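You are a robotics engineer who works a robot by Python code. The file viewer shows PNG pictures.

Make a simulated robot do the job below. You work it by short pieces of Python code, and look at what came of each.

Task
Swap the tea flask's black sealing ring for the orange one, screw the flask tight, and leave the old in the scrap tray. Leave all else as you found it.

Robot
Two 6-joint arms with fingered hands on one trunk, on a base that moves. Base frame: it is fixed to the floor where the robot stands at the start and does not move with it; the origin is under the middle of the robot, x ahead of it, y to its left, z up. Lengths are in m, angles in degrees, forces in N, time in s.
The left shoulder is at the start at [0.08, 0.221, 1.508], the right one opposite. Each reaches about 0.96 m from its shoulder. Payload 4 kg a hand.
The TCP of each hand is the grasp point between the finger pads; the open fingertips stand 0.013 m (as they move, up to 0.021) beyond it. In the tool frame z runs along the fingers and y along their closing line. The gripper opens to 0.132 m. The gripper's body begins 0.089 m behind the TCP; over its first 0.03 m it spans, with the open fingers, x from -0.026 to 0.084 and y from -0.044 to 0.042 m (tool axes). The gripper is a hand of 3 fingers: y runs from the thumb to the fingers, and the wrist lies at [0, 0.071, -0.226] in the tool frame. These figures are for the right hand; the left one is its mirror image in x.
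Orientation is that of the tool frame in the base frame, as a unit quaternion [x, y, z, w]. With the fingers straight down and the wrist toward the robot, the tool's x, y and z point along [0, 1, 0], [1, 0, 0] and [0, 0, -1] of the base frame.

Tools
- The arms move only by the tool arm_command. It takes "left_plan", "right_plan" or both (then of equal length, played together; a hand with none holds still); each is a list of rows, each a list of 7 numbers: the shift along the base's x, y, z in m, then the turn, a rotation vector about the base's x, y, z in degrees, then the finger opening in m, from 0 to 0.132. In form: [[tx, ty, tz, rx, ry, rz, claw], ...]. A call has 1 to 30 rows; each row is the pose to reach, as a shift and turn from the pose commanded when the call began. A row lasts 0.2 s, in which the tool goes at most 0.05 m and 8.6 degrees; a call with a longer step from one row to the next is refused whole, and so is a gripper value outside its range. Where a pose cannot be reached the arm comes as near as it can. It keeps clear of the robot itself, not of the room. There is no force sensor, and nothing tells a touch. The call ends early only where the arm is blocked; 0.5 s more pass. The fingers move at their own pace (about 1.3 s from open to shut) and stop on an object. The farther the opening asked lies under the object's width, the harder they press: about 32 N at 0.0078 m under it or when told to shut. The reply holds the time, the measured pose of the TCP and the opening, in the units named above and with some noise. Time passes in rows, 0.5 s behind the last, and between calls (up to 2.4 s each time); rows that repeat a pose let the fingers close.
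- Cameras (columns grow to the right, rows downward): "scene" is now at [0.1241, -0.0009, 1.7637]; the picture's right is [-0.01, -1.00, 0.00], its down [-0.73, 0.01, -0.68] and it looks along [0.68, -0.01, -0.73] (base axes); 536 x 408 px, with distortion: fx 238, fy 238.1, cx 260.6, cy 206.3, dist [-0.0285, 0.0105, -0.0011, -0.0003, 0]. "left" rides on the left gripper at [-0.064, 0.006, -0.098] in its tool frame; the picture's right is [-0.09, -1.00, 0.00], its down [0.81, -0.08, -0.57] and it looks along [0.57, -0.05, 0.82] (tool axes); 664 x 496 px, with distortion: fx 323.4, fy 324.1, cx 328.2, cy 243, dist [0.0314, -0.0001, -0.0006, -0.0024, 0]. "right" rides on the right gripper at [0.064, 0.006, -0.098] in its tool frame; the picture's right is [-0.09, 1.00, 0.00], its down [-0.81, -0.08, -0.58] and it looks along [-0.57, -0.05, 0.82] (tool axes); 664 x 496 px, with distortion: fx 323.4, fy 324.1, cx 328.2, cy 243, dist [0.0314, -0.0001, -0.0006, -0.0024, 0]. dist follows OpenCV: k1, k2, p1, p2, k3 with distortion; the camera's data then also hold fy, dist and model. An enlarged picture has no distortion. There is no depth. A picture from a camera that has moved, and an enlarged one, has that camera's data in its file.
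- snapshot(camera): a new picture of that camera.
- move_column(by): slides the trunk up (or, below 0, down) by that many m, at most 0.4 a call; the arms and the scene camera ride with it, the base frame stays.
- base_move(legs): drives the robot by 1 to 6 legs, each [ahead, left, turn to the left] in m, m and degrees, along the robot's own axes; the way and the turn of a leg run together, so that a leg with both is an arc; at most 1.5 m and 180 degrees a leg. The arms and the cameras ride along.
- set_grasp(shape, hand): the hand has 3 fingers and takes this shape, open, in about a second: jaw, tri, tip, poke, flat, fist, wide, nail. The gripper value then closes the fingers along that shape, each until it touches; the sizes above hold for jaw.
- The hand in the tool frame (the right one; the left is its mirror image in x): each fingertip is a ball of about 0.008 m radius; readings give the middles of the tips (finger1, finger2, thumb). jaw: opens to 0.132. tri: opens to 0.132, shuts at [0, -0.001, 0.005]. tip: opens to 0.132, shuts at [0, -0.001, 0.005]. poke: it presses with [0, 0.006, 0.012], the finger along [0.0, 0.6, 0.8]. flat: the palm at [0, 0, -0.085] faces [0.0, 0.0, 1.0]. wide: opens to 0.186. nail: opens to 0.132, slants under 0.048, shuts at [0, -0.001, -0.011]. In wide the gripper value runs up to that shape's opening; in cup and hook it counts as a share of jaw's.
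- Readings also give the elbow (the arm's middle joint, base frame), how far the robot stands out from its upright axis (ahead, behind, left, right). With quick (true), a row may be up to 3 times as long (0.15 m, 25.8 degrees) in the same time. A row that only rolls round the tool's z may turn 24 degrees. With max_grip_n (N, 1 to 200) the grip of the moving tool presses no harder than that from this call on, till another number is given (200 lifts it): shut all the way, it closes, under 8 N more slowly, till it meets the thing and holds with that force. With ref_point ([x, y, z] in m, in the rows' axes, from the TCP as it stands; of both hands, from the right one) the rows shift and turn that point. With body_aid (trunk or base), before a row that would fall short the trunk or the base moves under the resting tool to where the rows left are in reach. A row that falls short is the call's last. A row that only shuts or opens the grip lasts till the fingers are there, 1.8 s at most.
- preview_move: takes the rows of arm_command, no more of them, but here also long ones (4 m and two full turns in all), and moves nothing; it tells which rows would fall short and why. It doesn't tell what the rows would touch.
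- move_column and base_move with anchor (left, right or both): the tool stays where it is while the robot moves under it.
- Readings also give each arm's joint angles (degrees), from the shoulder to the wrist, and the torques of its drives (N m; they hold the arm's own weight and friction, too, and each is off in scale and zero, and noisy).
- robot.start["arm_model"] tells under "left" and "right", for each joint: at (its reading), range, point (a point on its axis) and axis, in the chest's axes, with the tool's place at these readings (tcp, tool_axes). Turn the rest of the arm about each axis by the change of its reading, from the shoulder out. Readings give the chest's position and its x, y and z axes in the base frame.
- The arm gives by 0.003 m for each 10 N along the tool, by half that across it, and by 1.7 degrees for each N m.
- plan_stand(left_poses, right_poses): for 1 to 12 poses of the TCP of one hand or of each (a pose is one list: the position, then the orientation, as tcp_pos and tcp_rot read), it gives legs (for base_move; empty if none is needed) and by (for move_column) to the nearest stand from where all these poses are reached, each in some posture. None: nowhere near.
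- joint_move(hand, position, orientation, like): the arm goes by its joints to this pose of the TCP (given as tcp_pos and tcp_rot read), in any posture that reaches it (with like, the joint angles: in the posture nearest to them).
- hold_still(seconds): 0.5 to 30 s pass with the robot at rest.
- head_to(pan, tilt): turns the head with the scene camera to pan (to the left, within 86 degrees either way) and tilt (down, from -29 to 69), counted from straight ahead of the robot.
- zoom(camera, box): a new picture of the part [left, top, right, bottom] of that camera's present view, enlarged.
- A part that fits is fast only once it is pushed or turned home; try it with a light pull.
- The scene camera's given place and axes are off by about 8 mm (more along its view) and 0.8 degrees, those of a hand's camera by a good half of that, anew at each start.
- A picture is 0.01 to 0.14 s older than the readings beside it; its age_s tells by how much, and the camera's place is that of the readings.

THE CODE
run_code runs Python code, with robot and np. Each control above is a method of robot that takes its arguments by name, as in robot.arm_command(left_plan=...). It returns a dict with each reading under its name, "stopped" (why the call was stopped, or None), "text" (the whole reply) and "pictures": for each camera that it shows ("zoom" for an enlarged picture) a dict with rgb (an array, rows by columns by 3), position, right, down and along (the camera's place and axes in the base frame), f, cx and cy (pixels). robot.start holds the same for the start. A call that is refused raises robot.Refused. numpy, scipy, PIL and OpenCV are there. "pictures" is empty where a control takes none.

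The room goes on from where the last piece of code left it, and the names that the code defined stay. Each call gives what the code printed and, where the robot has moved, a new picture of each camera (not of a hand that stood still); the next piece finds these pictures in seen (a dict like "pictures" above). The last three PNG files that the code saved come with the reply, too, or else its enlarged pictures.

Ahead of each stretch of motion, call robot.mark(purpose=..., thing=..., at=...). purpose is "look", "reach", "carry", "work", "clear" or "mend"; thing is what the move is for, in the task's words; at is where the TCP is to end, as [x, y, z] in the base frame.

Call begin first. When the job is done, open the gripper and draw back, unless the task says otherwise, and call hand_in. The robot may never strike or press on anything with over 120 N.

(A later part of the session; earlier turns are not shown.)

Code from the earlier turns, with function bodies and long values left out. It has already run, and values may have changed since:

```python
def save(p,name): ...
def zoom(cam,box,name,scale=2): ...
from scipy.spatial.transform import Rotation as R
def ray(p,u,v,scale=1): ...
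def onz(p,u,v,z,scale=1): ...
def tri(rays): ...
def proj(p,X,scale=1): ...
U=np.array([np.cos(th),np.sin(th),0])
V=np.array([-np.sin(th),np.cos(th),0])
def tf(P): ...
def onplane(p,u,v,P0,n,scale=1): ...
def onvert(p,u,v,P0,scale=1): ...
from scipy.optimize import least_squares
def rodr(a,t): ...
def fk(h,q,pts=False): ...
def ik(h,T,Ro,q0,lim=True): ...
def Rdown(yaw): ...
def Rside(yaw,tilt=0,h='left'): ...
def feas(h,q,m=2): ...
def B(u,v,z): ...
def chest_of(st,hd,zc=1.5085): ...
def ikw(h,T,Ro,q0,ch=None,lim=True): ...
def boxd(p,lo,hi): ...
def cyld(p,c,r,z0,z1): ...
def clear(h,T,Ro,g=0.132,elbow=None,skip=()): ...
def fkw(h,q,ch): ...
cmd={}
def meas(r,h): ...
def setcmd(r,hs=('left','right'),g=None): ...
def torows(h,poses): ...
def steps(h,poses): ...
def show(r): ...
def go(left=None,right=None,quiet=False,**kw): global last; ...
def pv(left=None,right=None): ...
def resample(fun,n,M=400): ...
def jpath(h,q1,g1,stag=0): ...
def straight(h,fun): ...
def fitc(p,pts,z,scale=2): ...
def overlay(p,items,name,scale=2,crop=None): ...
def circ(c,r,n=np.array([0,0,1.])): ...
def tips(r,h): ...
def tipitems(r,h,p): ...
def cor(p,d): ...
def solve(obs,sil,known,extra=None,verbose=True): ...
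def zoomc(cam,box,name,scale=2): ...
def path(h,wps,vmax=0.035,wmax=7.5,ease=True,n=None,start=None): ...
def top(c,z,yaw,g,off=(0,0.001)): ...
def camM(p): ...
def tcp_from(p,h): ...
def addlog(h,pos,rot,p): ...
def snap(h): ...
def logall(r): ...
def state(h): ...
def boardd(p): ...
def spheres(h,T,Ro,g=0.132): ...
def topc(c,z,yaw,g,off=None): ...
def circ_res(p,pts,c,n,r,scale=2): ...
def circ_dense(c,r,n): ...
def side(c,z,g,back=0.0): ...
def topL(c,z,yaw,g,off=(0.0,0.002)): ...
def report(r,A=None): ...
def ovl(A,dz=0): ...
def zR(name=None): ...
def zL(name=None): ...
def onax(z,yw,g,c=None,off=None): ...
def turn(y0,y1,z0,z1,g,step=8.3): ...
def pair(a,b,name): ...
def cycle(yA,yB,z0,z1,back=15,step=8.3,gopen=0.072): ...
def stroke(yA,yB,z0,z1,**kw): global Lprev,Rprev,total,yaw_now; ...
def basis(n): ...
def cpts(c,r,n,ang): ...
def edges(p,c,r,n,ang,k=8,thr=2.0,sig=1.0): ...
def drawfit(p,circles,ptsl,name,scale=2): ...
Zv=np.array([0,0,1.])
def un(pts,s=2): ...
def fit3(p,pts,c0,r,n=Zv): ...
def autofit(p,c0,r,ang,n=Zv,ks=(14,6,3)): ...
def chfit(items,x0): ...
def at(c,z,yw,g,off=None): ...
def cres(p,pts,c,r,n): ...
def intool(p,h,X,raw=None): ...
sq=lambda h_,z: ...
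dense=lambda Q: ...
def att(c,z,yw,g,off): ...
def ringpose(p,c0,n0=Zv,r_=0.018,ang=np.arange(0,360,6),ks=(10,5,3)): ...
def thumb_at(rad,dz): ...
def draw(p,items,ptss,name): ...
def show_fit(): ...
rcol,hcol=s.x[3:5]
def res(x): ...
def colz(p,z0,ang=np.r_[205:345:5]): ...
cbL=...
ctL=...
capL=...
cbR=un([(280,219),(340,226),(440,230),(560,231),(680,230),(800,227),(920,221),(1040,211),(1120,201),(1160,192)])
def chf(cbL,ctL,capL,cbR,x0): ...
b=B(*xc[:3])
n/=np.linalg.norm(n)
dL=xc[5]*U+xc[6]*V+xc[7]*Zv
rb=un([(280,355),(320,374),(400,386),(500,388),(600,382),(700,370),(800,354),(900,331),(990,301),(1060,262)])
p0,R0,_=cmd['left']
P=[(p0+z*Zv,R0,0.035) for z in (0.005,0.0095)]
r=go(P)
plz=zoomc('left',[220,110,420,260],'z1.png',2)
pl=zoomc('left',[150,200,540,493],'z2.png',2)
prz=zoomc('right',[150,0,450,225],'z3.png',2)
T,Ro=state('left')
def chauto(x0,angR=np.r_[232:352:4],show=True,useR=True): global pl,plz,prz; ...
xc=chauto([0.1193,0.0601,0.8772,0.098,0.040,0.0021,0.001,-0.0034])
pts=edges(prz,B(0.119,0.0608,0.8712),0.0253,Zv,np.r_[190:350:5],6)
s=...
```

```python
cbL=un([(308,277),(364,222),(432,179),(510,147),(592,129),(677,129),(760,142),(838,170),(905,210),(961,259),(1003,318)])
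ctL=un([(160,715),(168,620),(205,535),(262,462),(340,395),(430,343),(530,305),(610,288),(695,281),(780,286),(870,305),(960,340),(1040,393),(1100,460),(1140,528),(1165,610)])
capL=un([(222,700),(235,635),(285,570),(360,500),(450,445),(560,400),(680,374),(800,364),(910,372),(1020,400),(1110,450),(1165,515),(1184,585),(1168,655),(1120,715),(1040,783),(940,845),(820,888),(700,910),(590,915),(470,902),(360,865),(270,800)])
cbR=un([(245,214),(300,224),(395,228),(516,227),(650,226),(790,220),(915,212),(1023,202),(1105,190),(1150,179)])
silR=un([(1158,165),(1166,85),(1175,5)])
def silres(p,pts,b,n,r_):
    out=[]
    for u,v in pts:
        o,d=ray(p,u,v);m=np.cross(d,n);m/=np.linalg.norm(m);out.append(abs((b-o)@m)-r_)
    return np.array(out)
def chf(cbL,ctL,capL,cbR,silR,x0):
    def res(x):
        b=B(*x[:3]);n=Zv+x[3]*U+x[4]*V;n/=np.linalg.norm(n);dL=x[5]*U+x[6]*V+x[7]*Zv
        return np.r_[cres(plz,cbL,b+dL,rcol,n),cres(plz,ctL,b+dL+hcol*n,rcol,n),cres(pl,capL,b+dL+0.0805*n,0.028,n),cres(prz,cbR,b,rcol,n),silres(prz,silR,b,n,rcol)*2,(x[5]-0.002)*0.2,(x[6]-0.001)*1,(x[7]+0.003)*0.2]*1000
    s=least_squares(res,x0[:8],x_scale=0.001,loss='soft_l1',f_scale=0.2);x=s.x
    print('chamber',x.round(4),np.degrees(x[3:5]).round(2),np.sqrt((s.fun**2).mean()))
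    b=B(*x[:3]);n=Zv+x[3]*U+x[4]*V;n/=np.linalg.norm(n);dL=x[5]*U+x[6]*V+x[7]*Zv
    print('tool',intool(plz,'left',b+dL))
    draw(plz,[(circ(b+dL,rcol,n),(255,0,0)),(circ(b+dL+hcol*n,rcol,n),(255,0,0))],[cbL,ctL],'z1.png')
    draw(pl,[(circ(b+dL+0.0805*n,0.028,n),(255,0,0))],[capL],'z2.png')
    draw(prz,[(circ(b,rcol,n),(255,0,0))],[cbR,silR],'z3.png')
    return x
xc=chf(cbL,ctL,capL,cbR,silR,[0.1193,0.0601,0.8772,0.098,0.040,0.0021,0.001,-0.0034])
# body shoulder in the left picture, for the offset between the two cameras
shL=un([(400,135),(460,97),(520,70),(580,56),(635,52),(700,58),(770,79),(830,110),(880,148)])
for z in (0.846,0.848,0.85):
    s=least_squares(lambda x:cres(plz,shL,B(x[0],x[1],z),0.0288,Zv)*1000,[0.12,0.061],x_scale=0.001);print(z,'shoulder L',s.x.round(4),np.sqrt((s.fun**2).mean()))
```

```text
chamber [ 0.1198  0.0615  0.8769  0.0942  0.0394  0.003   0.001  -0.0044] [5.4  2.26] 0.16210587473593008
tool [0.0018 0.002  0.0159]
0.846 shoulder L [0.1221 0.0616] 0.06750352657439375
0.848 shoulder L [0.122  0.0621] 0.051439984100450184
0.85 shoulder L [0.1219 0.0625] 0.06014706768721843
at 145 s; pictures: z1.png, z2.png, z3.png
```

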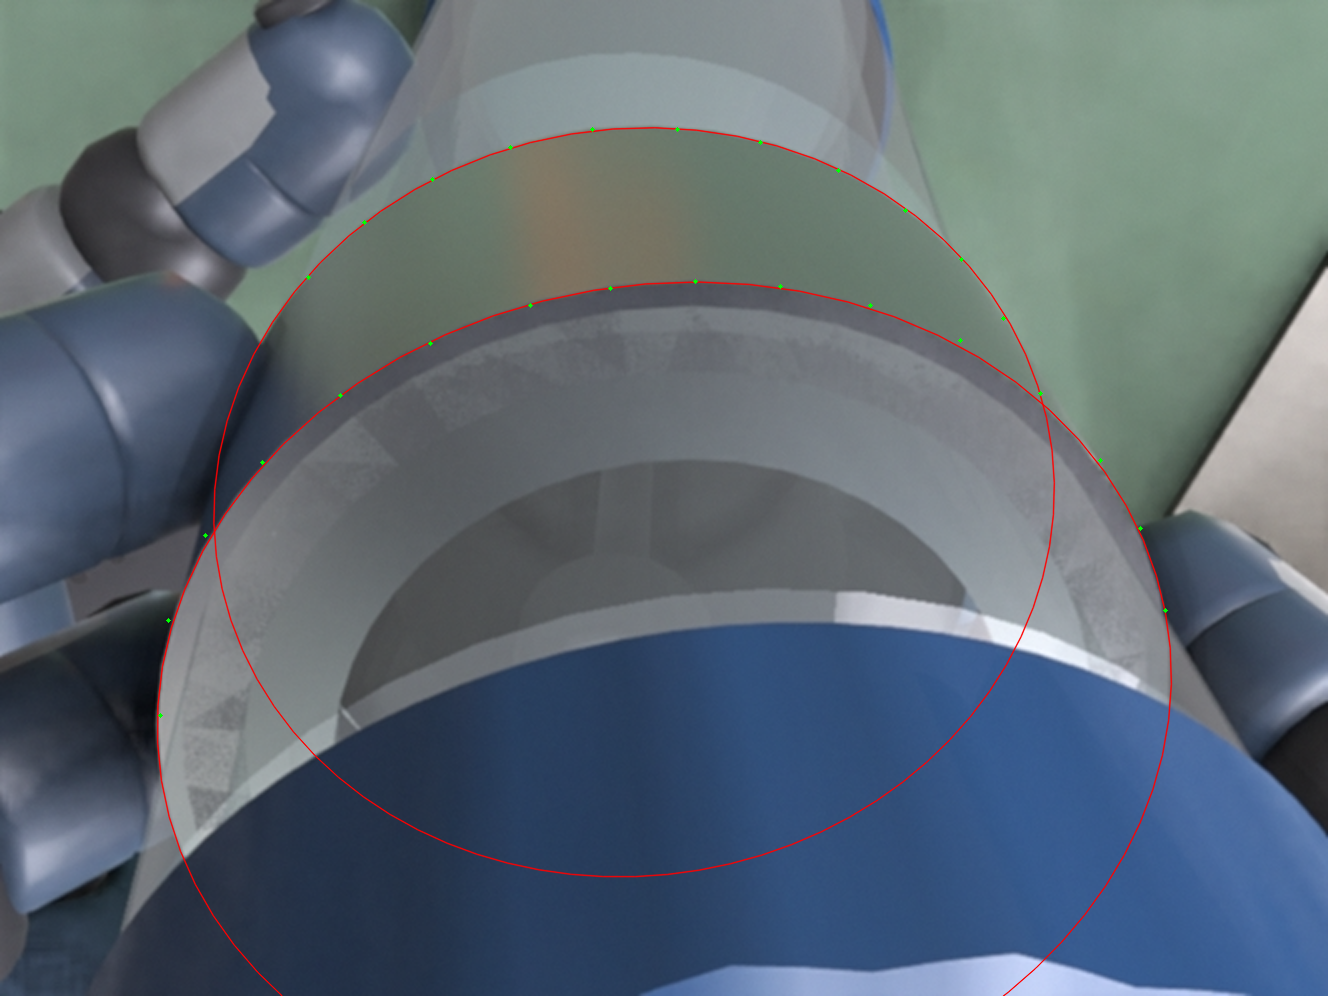

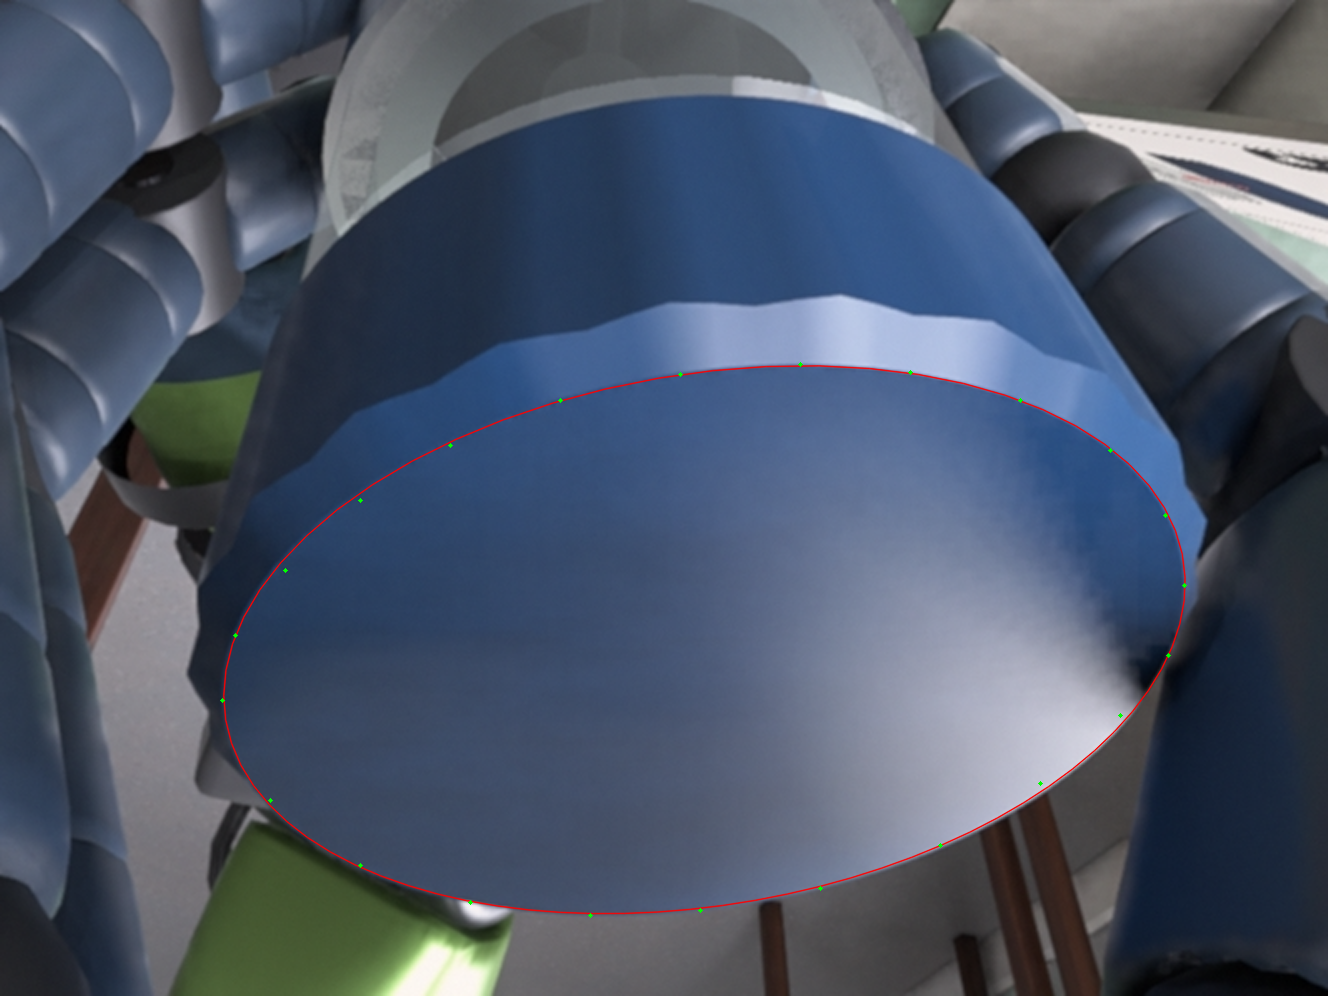

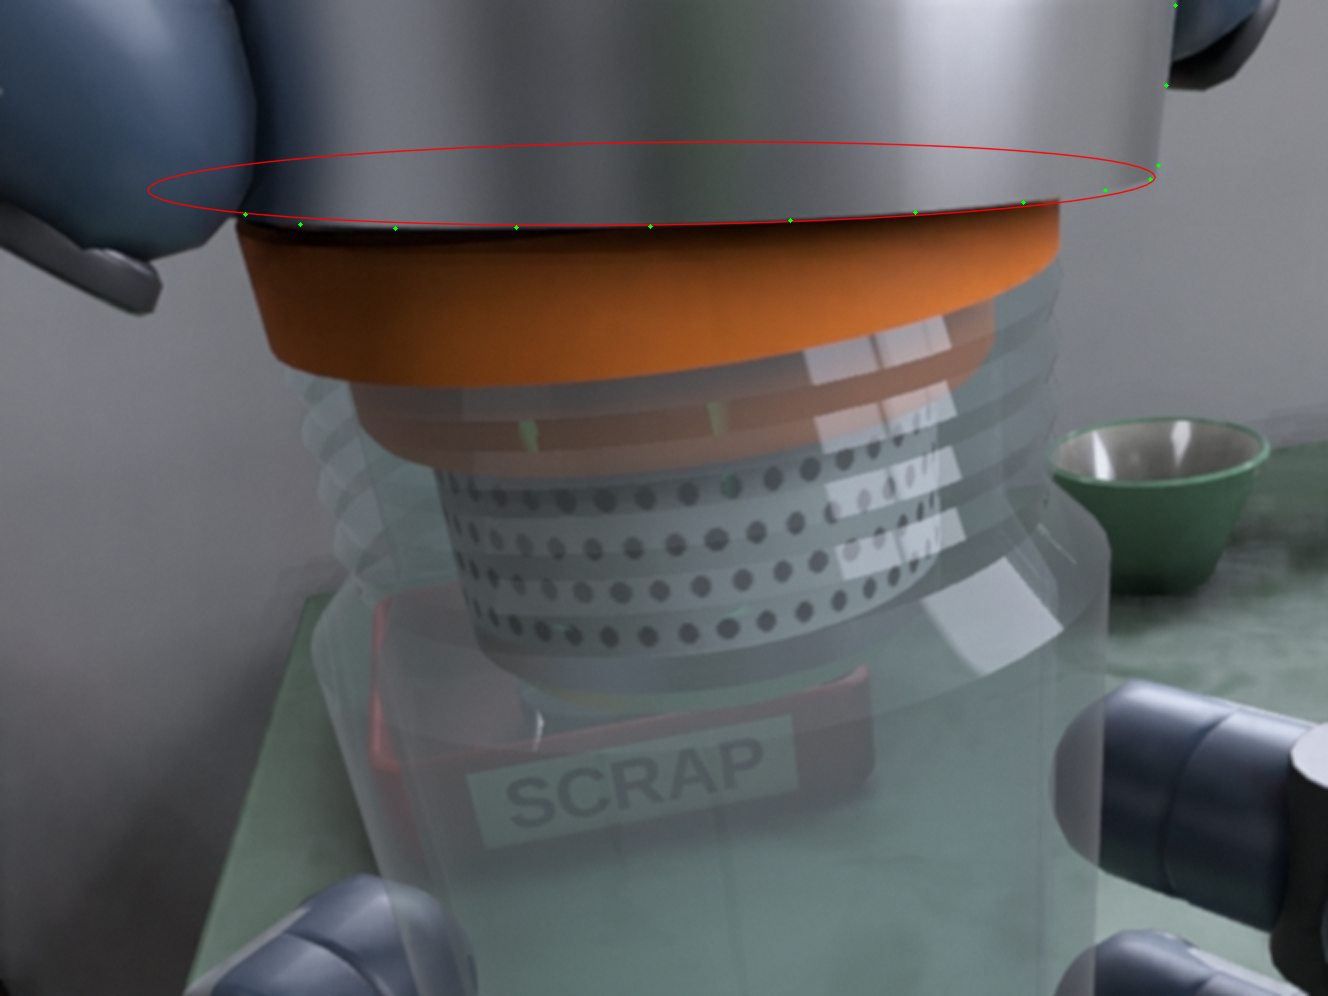

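```python
p0,R0,_=cmd['left']
P=[(p0+0.0012*Zv,R0,0.035),(p0+0.0016*Zv-0.0008*U+0.0002*V,R0,0.035)]
r=go(P);logall(r);report(r)
prz0=prz
plz=zoomc('left',[200,110,440,290],'z1.png',2)
pl=zoomc('left',[130,195,530,495],'z2.png',2)
prz=zoomc('right',[150,0,450,225],'z3.png',2)
```

```text
left uvz [0.1215 0.0631 0.8895] err mm [ 0.1 -0.   0.7] deg [0.09 0.07 0.01] w 0.0524 q [-23.  -9.   0. 103.   9. -54. 166.] tq [-0.11  6.3  -2.21 10.11  0.19  0.71 -0.03]
right uvz [0.1192 0.0576 0.8194] err mm [ 0.2 -0.2 -1.9] deg [0.08 0.03 0.01] w 0.0512 q [-28.   1.   0.  35. 130. -62. -61.] tq [-0.36  6.82 -1.56  5.73  0.36 -1.23 -0.31]
t 145.2 chest [0.3123, -0.2583, 1.5081] stopped None
left state [0.1226 0.0632 0.8892] [ 1.1 -0.6  0.4] [ 0.16  0.04 -0.02] tips [[-0.0117, 0.0348, 0.0053], [0.0124, 0.0365, 0.006], [0.0002, -0.0336, 0.0046]]
right state [0.1193 0.0584 0.8185] [ 0.7  0.4 -2.7] [ 0.1   0.01 -0.15] tips [[0.0124, 0.0346, 0.005], [-0.0122, 0.0344, 0.004], [-0.0001, -0.0334, 0.0031]]
at 145 s; pictures: scene, z1.png, z2.png, z3.png
```

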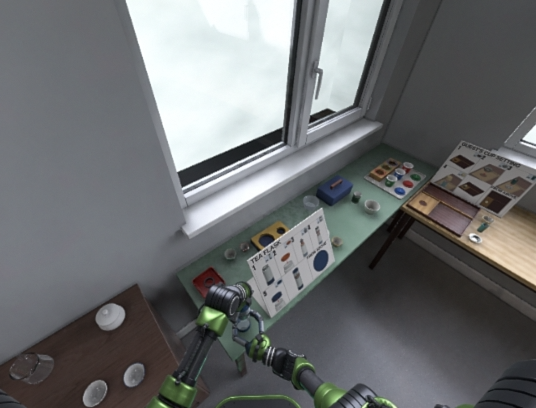

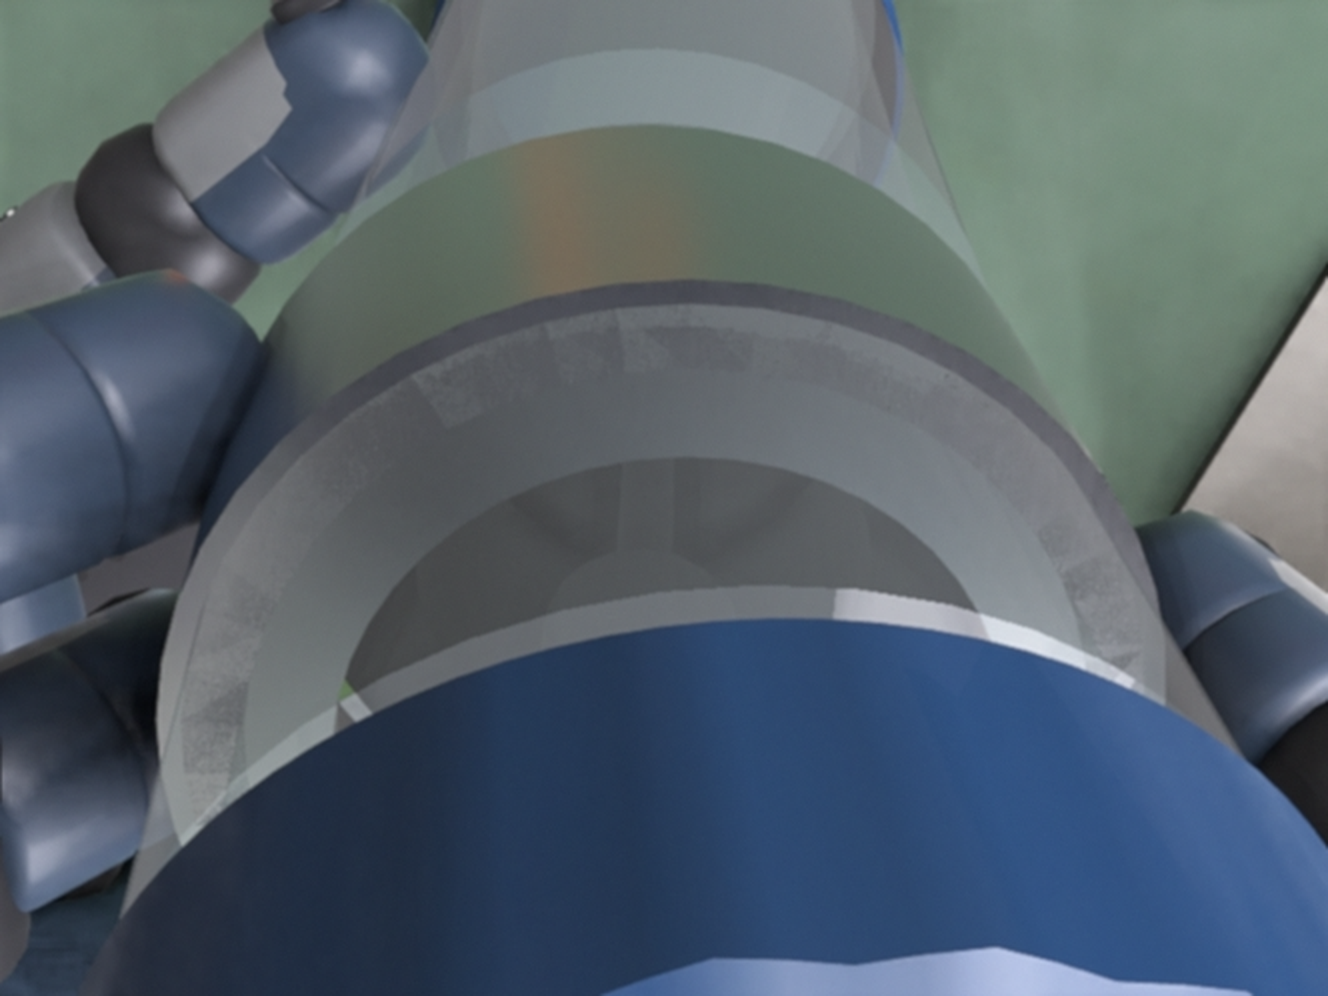

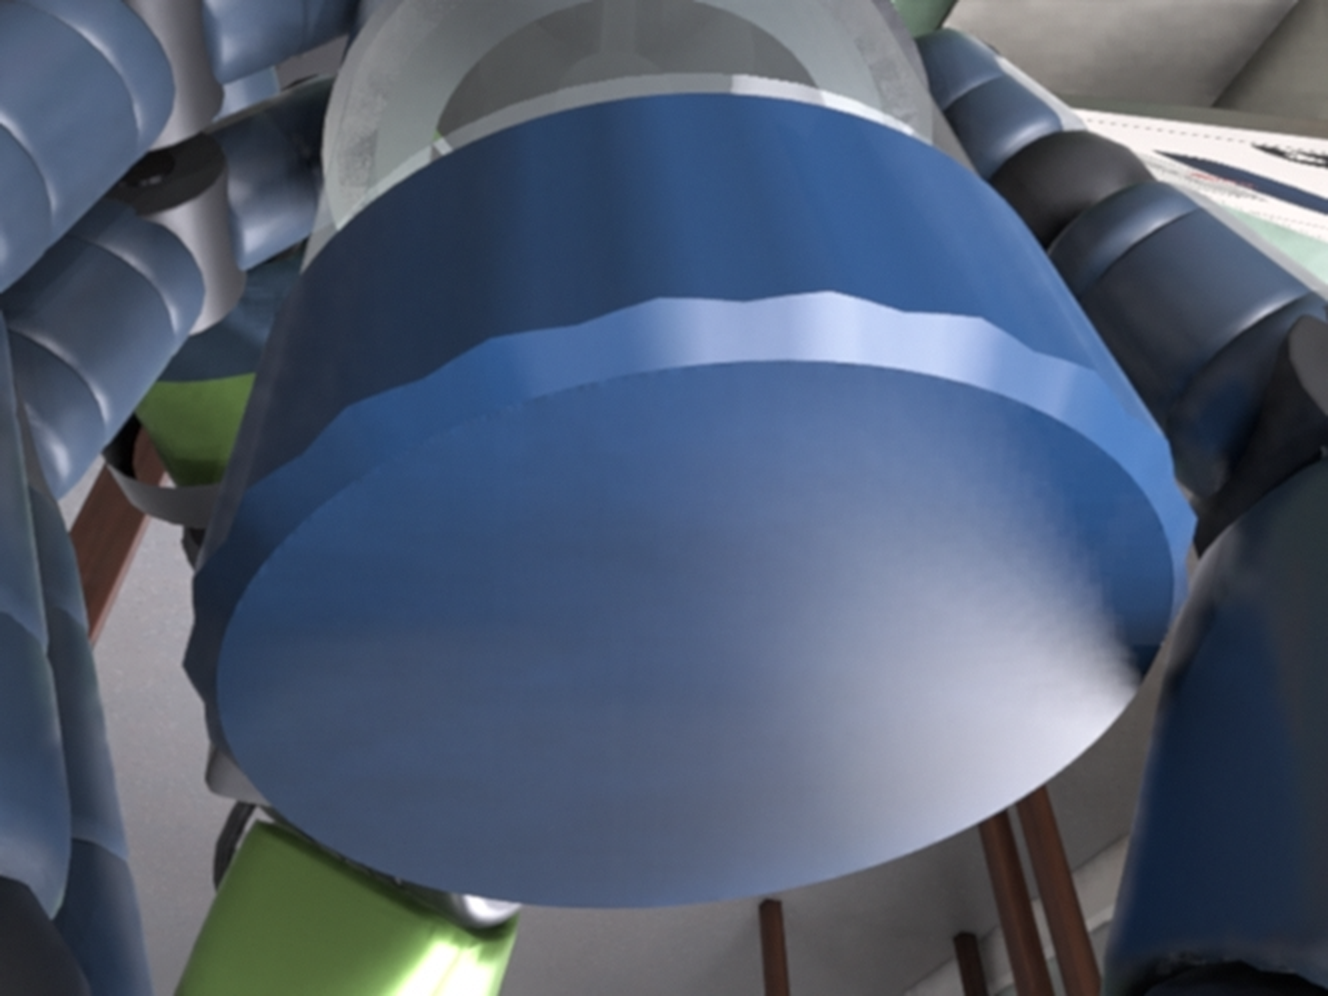

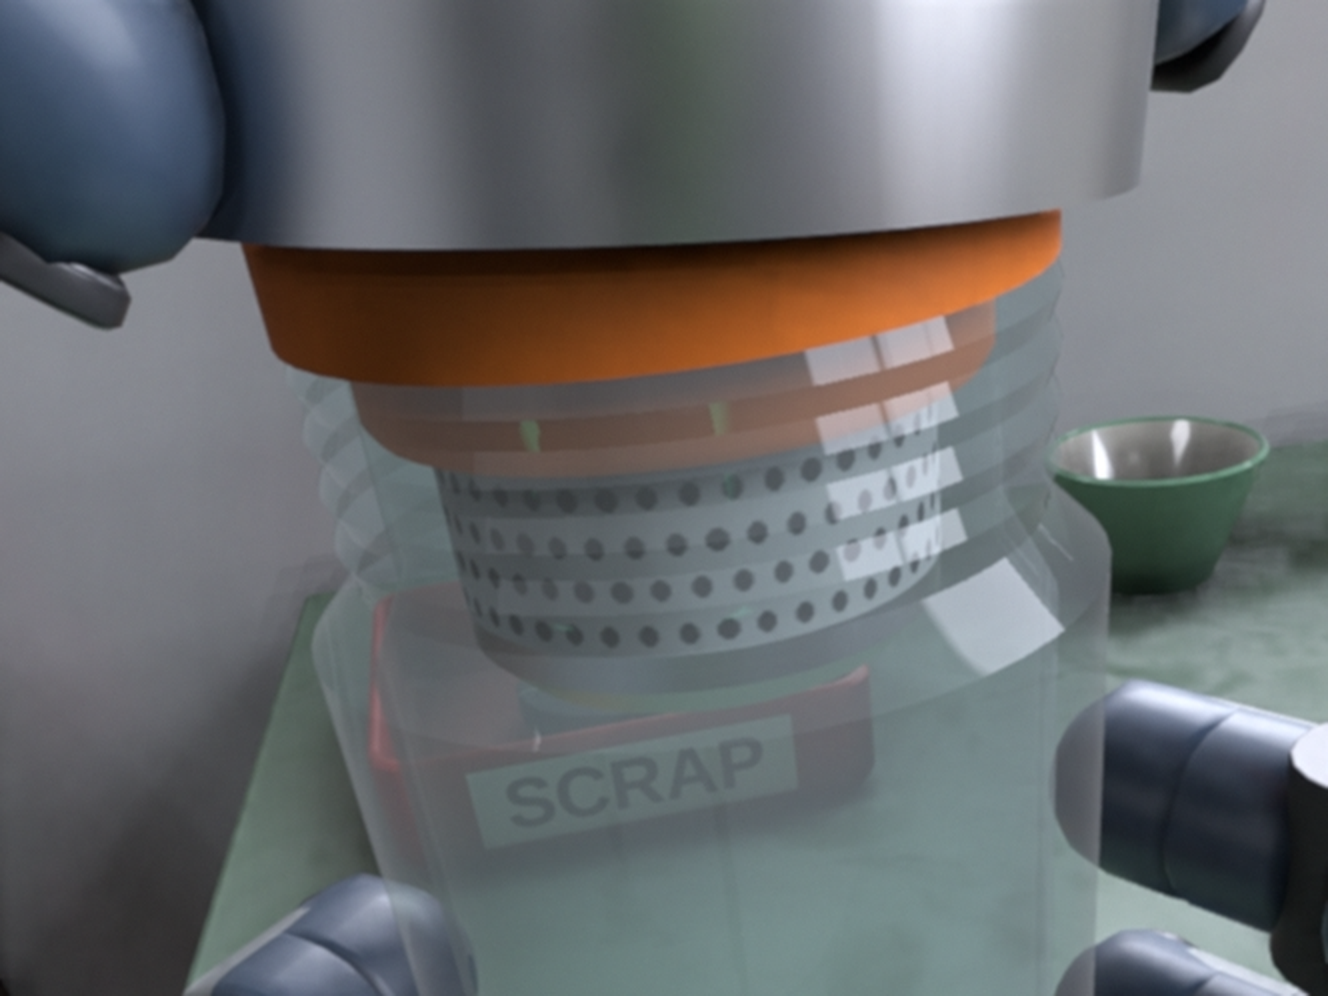

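```python
n_=Zv+np.tan(np.radians(5.0))*U+np.tan(np.radians(2.1))*V;n_/=np.linalg.norm(n_)
ax=np.cross(n_,Zv);rv=ax/np.linalg.norm(ax)*np.arcsin(np.linalg.norm(ax))
p0,R0,_=cmd['left']
piv=p0+R0@np.array([0.0016,0.002,0.0135])   # mouth of the collar
P=[]
for t,dz,sh in ((0.35,0.0005,0),(0.7,0.0015,0.3),(1,0.003,0.8),(1,0.0035,1)):
    Rc=R.from_rotvec(rv*t).as_matrix();P.append((piv+Rc@(p0-piv)-dz*Zv+sh*(0.0008*U),Rc@R0,0.035))
print(robot.preview_move(left_plan=torows('left',P))['text'])
print([clear('left',p,Ro,0.06,skip=('str','cham','body')) for p,Ro,g in P])
r=go(P);logall(r);report(r)
plz=zoomc('left',[200,110,440,290],'z1.png',2)
prz=zoomc('right',[150,0,450,225],'z3.png',2)
```

```text
every row is in reach
left fingertips at the last pose, as now bent (base frame): [[0.678, -0.054, 0.877], [0.67, -0.076, 0.877], [0.74, -0.085, 0.884]]
[(np.float64(0.049), 'board', 5), (np.float64(0.051), 'board', 5), (np.float64(0.052), 'board', 5), (np.float64(0.052), 'board', 5)]
left uvz [0.1216 0.0621 0.8862] err mm [ 0.3 -0.7  0.8] deg [ 0.08  0.06 -0.01] w 0.0524 q [-23. -12.   0. 104.  10. -47. 164.] tq [-1.11  5.8  -2.08 10.36  0.05  0.75  0.13]
right uvz [0.1192 0.0576 0.8194] err mm [ 0.2 -0.2 -1.9] deg [0.08 0.03 0.01] w 0.0512 q [-28.   1.   0.  35. 130. -62. -61.] tq [-0.56  6.64 -1.41  5.97  0.26 -1.16 -0.26]
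t 146.2 chest [0.3121, -0.2583, 1.5082] stopped None
left state [0.1211 0.064  0.8871] [0.9 1.1 1.6] [0.1  0.11 0.1 ] tips [[-0.0117, 0.0348, 0.0053], [0.0124, 0.0365, 0.006], [0.0002, -0.0336, 0.0046]]
right state [0.1192 0.0585 0.8186] [ 0.7  0.5 -2.7] [ 0.11  0.01 -0.15] tips [[0.0124, 0.0346, 0.005], [-0.0122, 0.0344, 0.004], [-0.0001, -0.0334, 0.0031]]
at 146 s; pictures: scene, left, z1.png, z3.png
```

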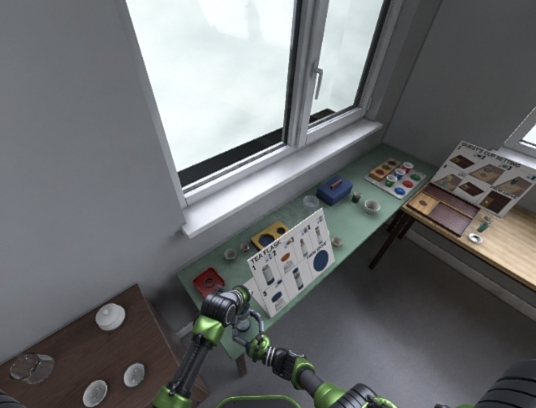

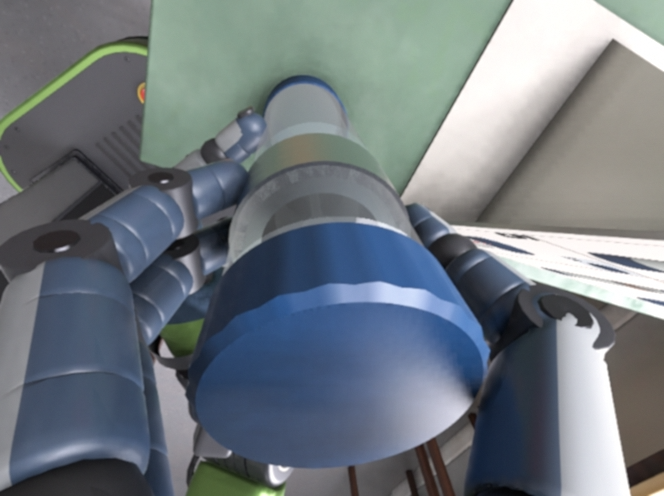

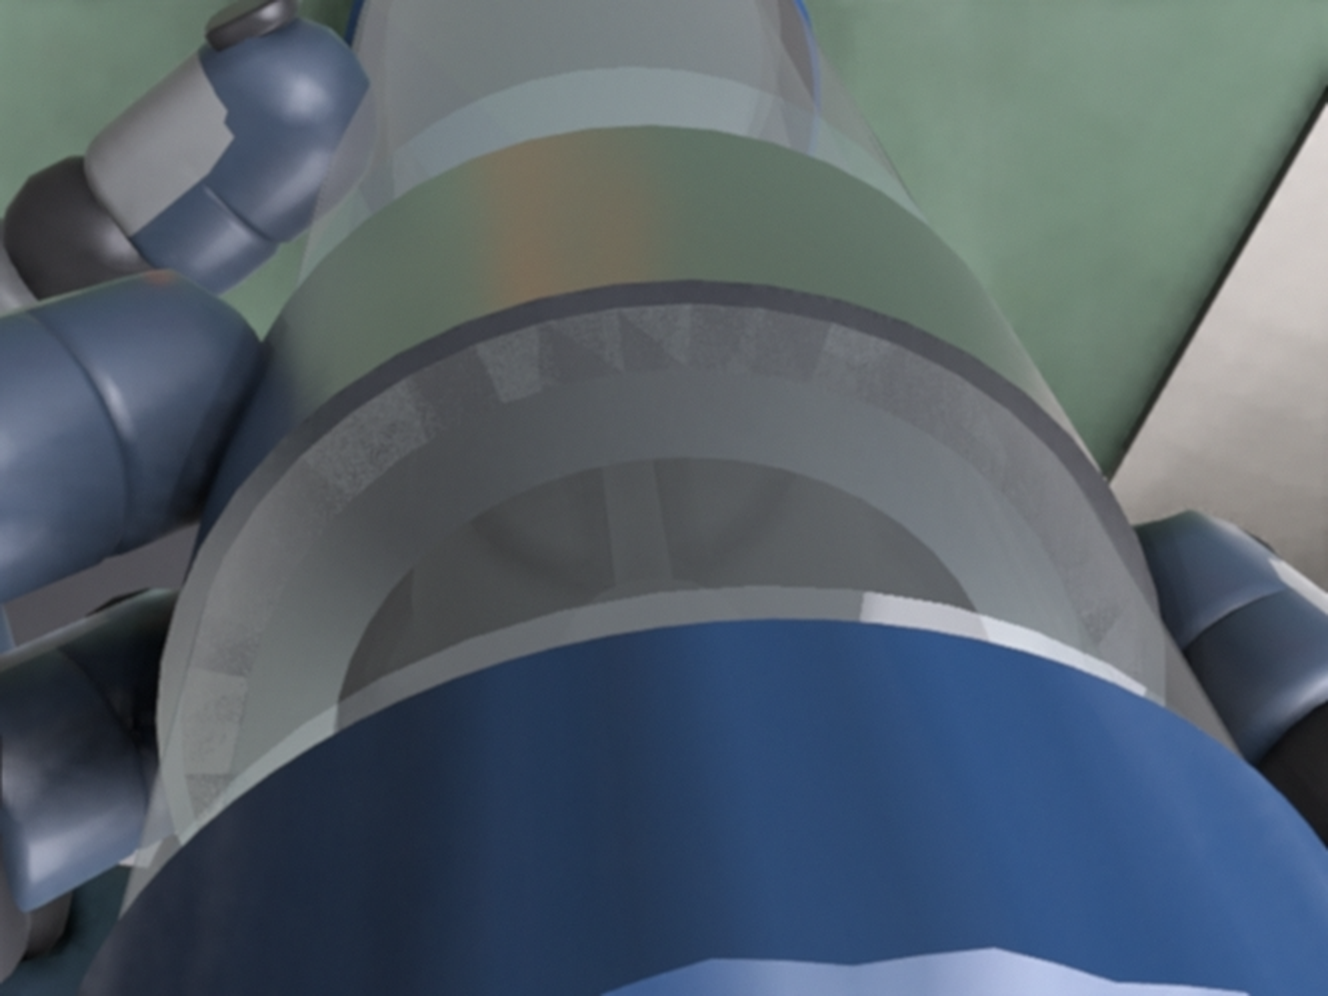

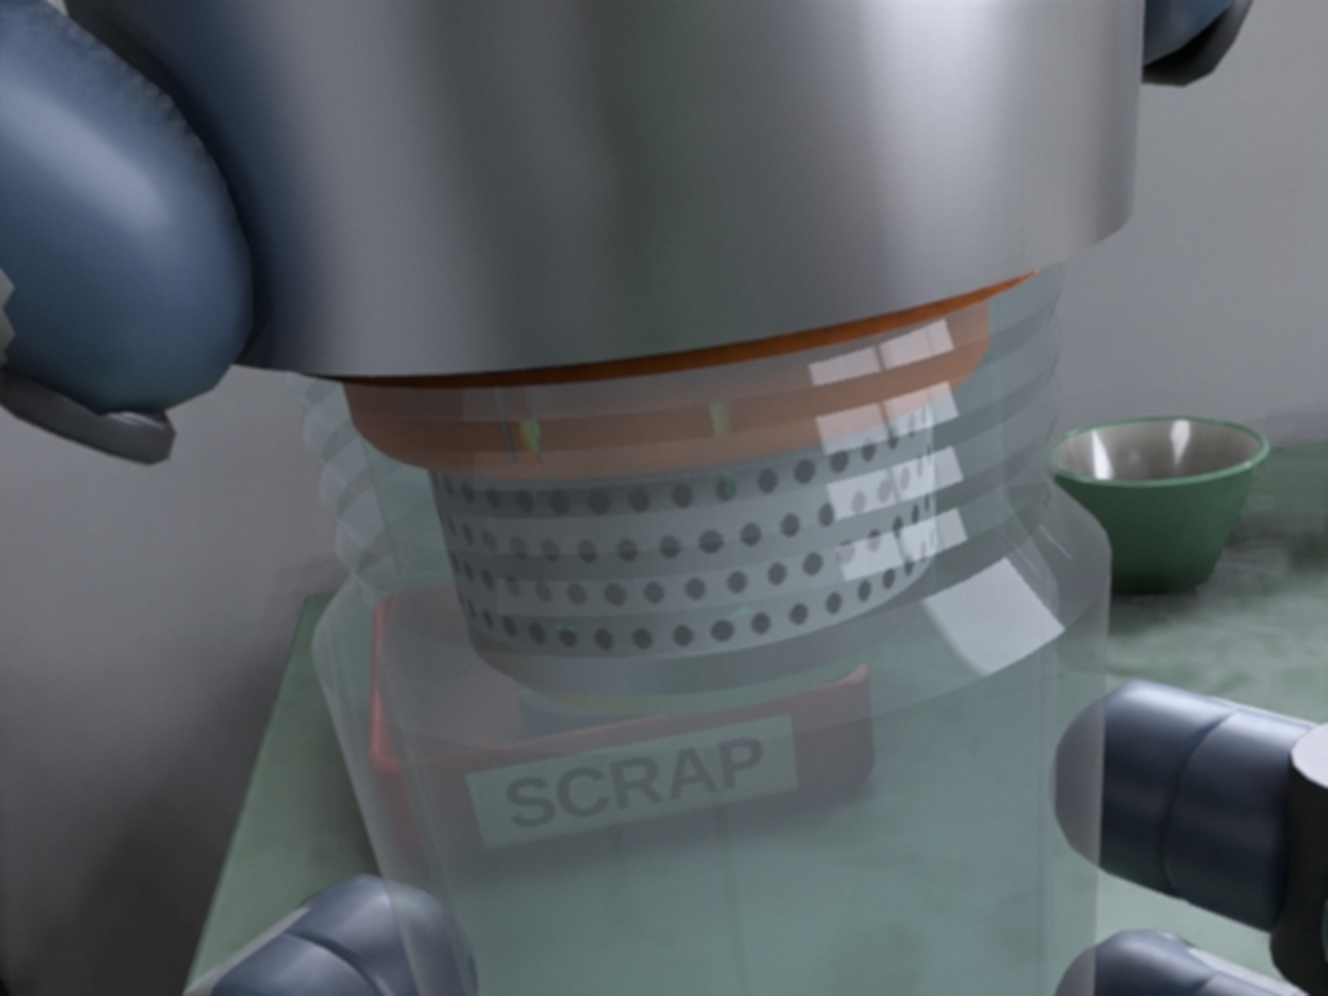

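```python
pl=zoomc('left',[130,195,530,495],'z2.png',2)
cbR=un([(240,364),(300,373),(400,376),(500,372),(600,364),(700,352),(800,334),(900,310),(1000,279),(1080,248),(1120,227)])
silR=un([(1132,205),(1137,120),(1144,10)])
def res(x):
    b=B(x[0],x[1],x[2]);n=Zv+x[3]*U+x[4]*V;n/=np.linalg.norm(n)
    return np.r_[cres(prz,cbR,b,rcol,n),2*silres(prz,silR,b,n,rcol),(x[1]-0.0605)*0.5]*1000
s=least_squares(res,[0.119,0.0605,0.873,0,0],x_scale=0.001,loss='soft_l1',f_scale=0.2);print(s.x.round(4),np.degrees(s.x[3:]),np.sqrt((s.fun**2).mean()))
# body axis from the silhouettes of the glass
sb_=un([(1110,600),(1106,680),(1098,900),(1096,980),(330,720),(360,810),(420,985)])
s2=least_squares(lambda x:silres(prz,sb_,B(x[0],0.0603,0.8),Zv,x[1])*1000,[0.12,0.029],x_scale=0.001);print('body R',s2.x.round(4),s2.fun.round(2))
cbL=un([(305,280),(360,222),(430,178),(510,145),(590,128),(660,125),(740,135),(820,160),(890,198),(950,248),(995,305)])
shL=un([(395,148),(450,113),(520,84),(580,70),(635,67),(700,71),(770,90),(830,120),(870,148)])
T,Ro=state('left')
for rr_,zz in ((0.0294,0.8727),):
    s=least_squares(lambda x:cres(plz,cbL,B(x[0],x[1],zz),rr_,Zv)*1000,[0.12,0.061],x_scale=0.001);print('collar L',s.x.round(4),np.sqrt((s.fun**2).mean()))
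for z in (0.846,0.848,0.85):
    s=least_squares(lambda x:cres(plz,shL,B(x[0],x[1],z),0.0280,Zv)*1000,[0.12,0.061],x_scale=0.001);print(z,'shoulder L',s.x.round(4),np.sqrt((s.fun**2).mean()))
shR=un([(1111,555),(313,648)])
for u_,v_ in shR:
    o,d=ray(prz,u_,v_);a_=B(0.1199,0.0603,0);t=((a_-o)[:2]@d[:2])/(d[:2]@d[:2]);print('shoulder z',(o+t*d)[2])
```

```text
[ 0.118   0.0605  0.874  -0.0073 -0.0249] [-0.4161 -1.4278] 0.08121351582078767
body R [0.1197 0.0287] [-0.17 -0.16  0.08  0.25  0.23  0.1  -0.32]
collar L [0.1204 0.0637] 0.04314590890926008
0.846 shoulder L [0.1221 0.0625] 0.23116992502693356
0.848 shoulder L [0.1218 0.0629] 0.19050164904146127
0.85 shoulder L [0.1215 0.0633] 0.1512503512483103
shoulder z 0.8525877092986238
shoulder z 0.8529765955867862
at 146 s; pictures: z2.png
```

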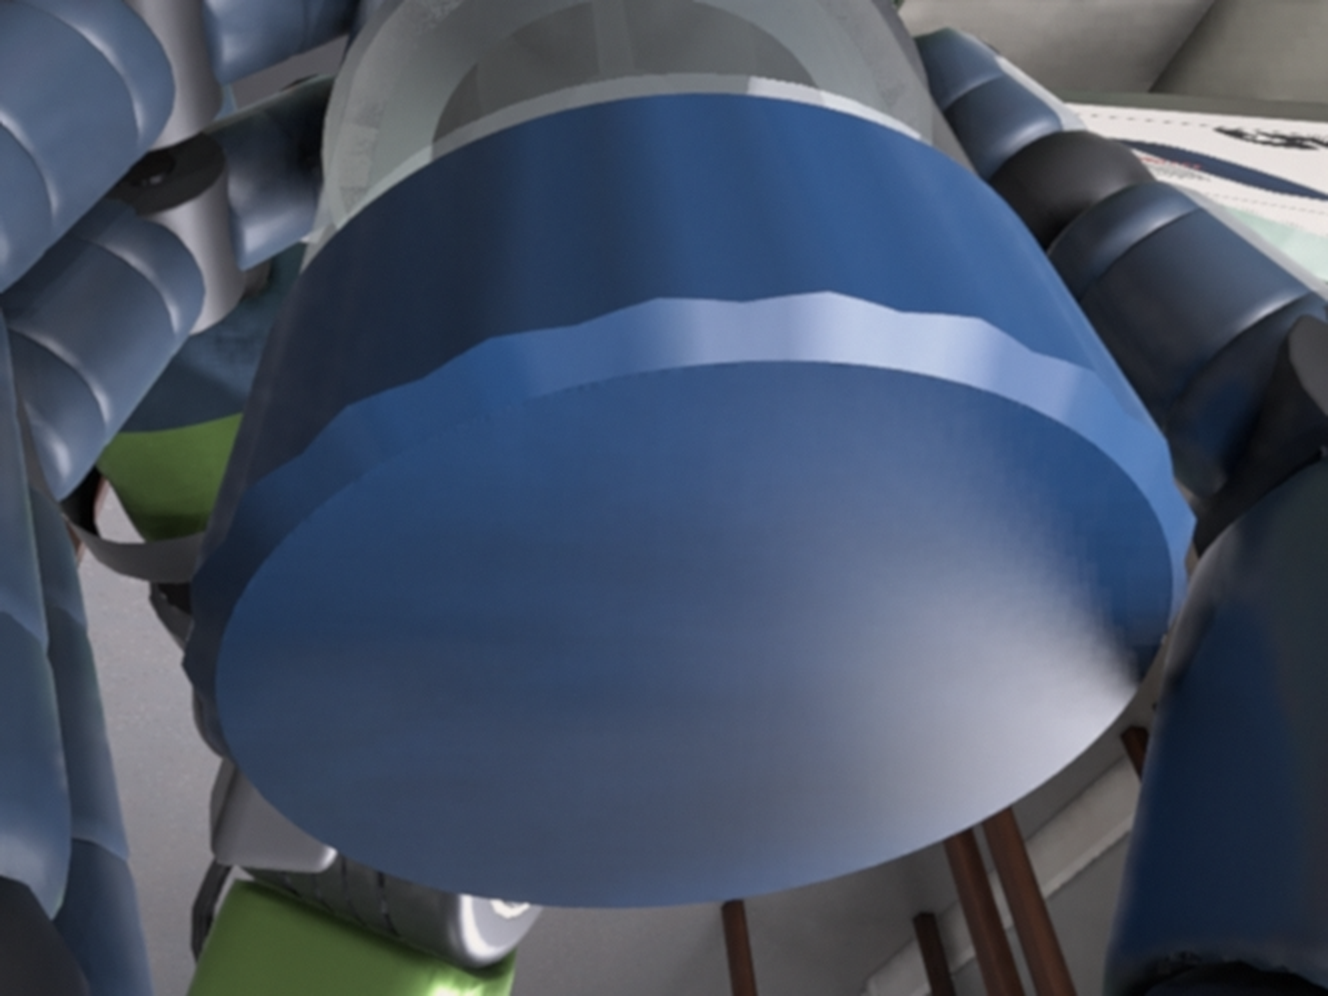

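```python
p0,R0,_=cmd['left']
robot.mark(purpose='carry',thing='upper chamber onto the neck of the tea flask',at=[float(x) for x in p0+0.0017*U-0.012*Zv])
P=[(p0+0.0017*U-z*Zv,R0,0.035) for z in (0.0003,0.002,0.004,0.0055)]
r=go(P);logall(r);report(r)
plz=zoomc('left',[200,110,440,290],'z1.png',2)
prz=zoomc('right',[150,0,450,225],'z3.png',2)
```

```text
left uvz [0.1229 0.062  0.8811] err mm [-0.2 -0.6  1.2] deg [ 0.08  0.06 -0.01] w 0.0524 q [-23. -12.   0. 103.  10. -46. 164.] tq [ 0.12  5.68 -1.84  9.35  0.19  0.8   0.06]
right uvz [0.1192 0.0576 0.8194] err mm [ 0.2 -0.2 -1.9] deg [0.08 0.03 0.01] w 0.0512 q [-28.   1.   0.  35. 130. -62. -61.] tq [-0.65  6.38 -1.41  5.73  0.28 -1.11 -0.23]
t 147.4 chest [0.3122, -0.2583, 1.5082] stopped None
left state [0.1231 0.063  0.88  ] [0.6 0.1 0. ] [0.18 0.01 0.01] tips [[-0.0117, 0.0348, 0.0053], [0.0124, 0.0365, 0.006], [0.0002, -0.0336, 0.0046]]
right state [0.1193 0.0585 0.8186] [ 0.7  0.5 -2.7] [ 0.11  0.01 -0.16] tips [[0.0124, 0.0346, 0.005], [-0.0122, 0.0344, 0.004], [-0.0001, -0.0334, 0.0031]]
at 147 s; pictures: scene, left, z1.png, z3.png
```

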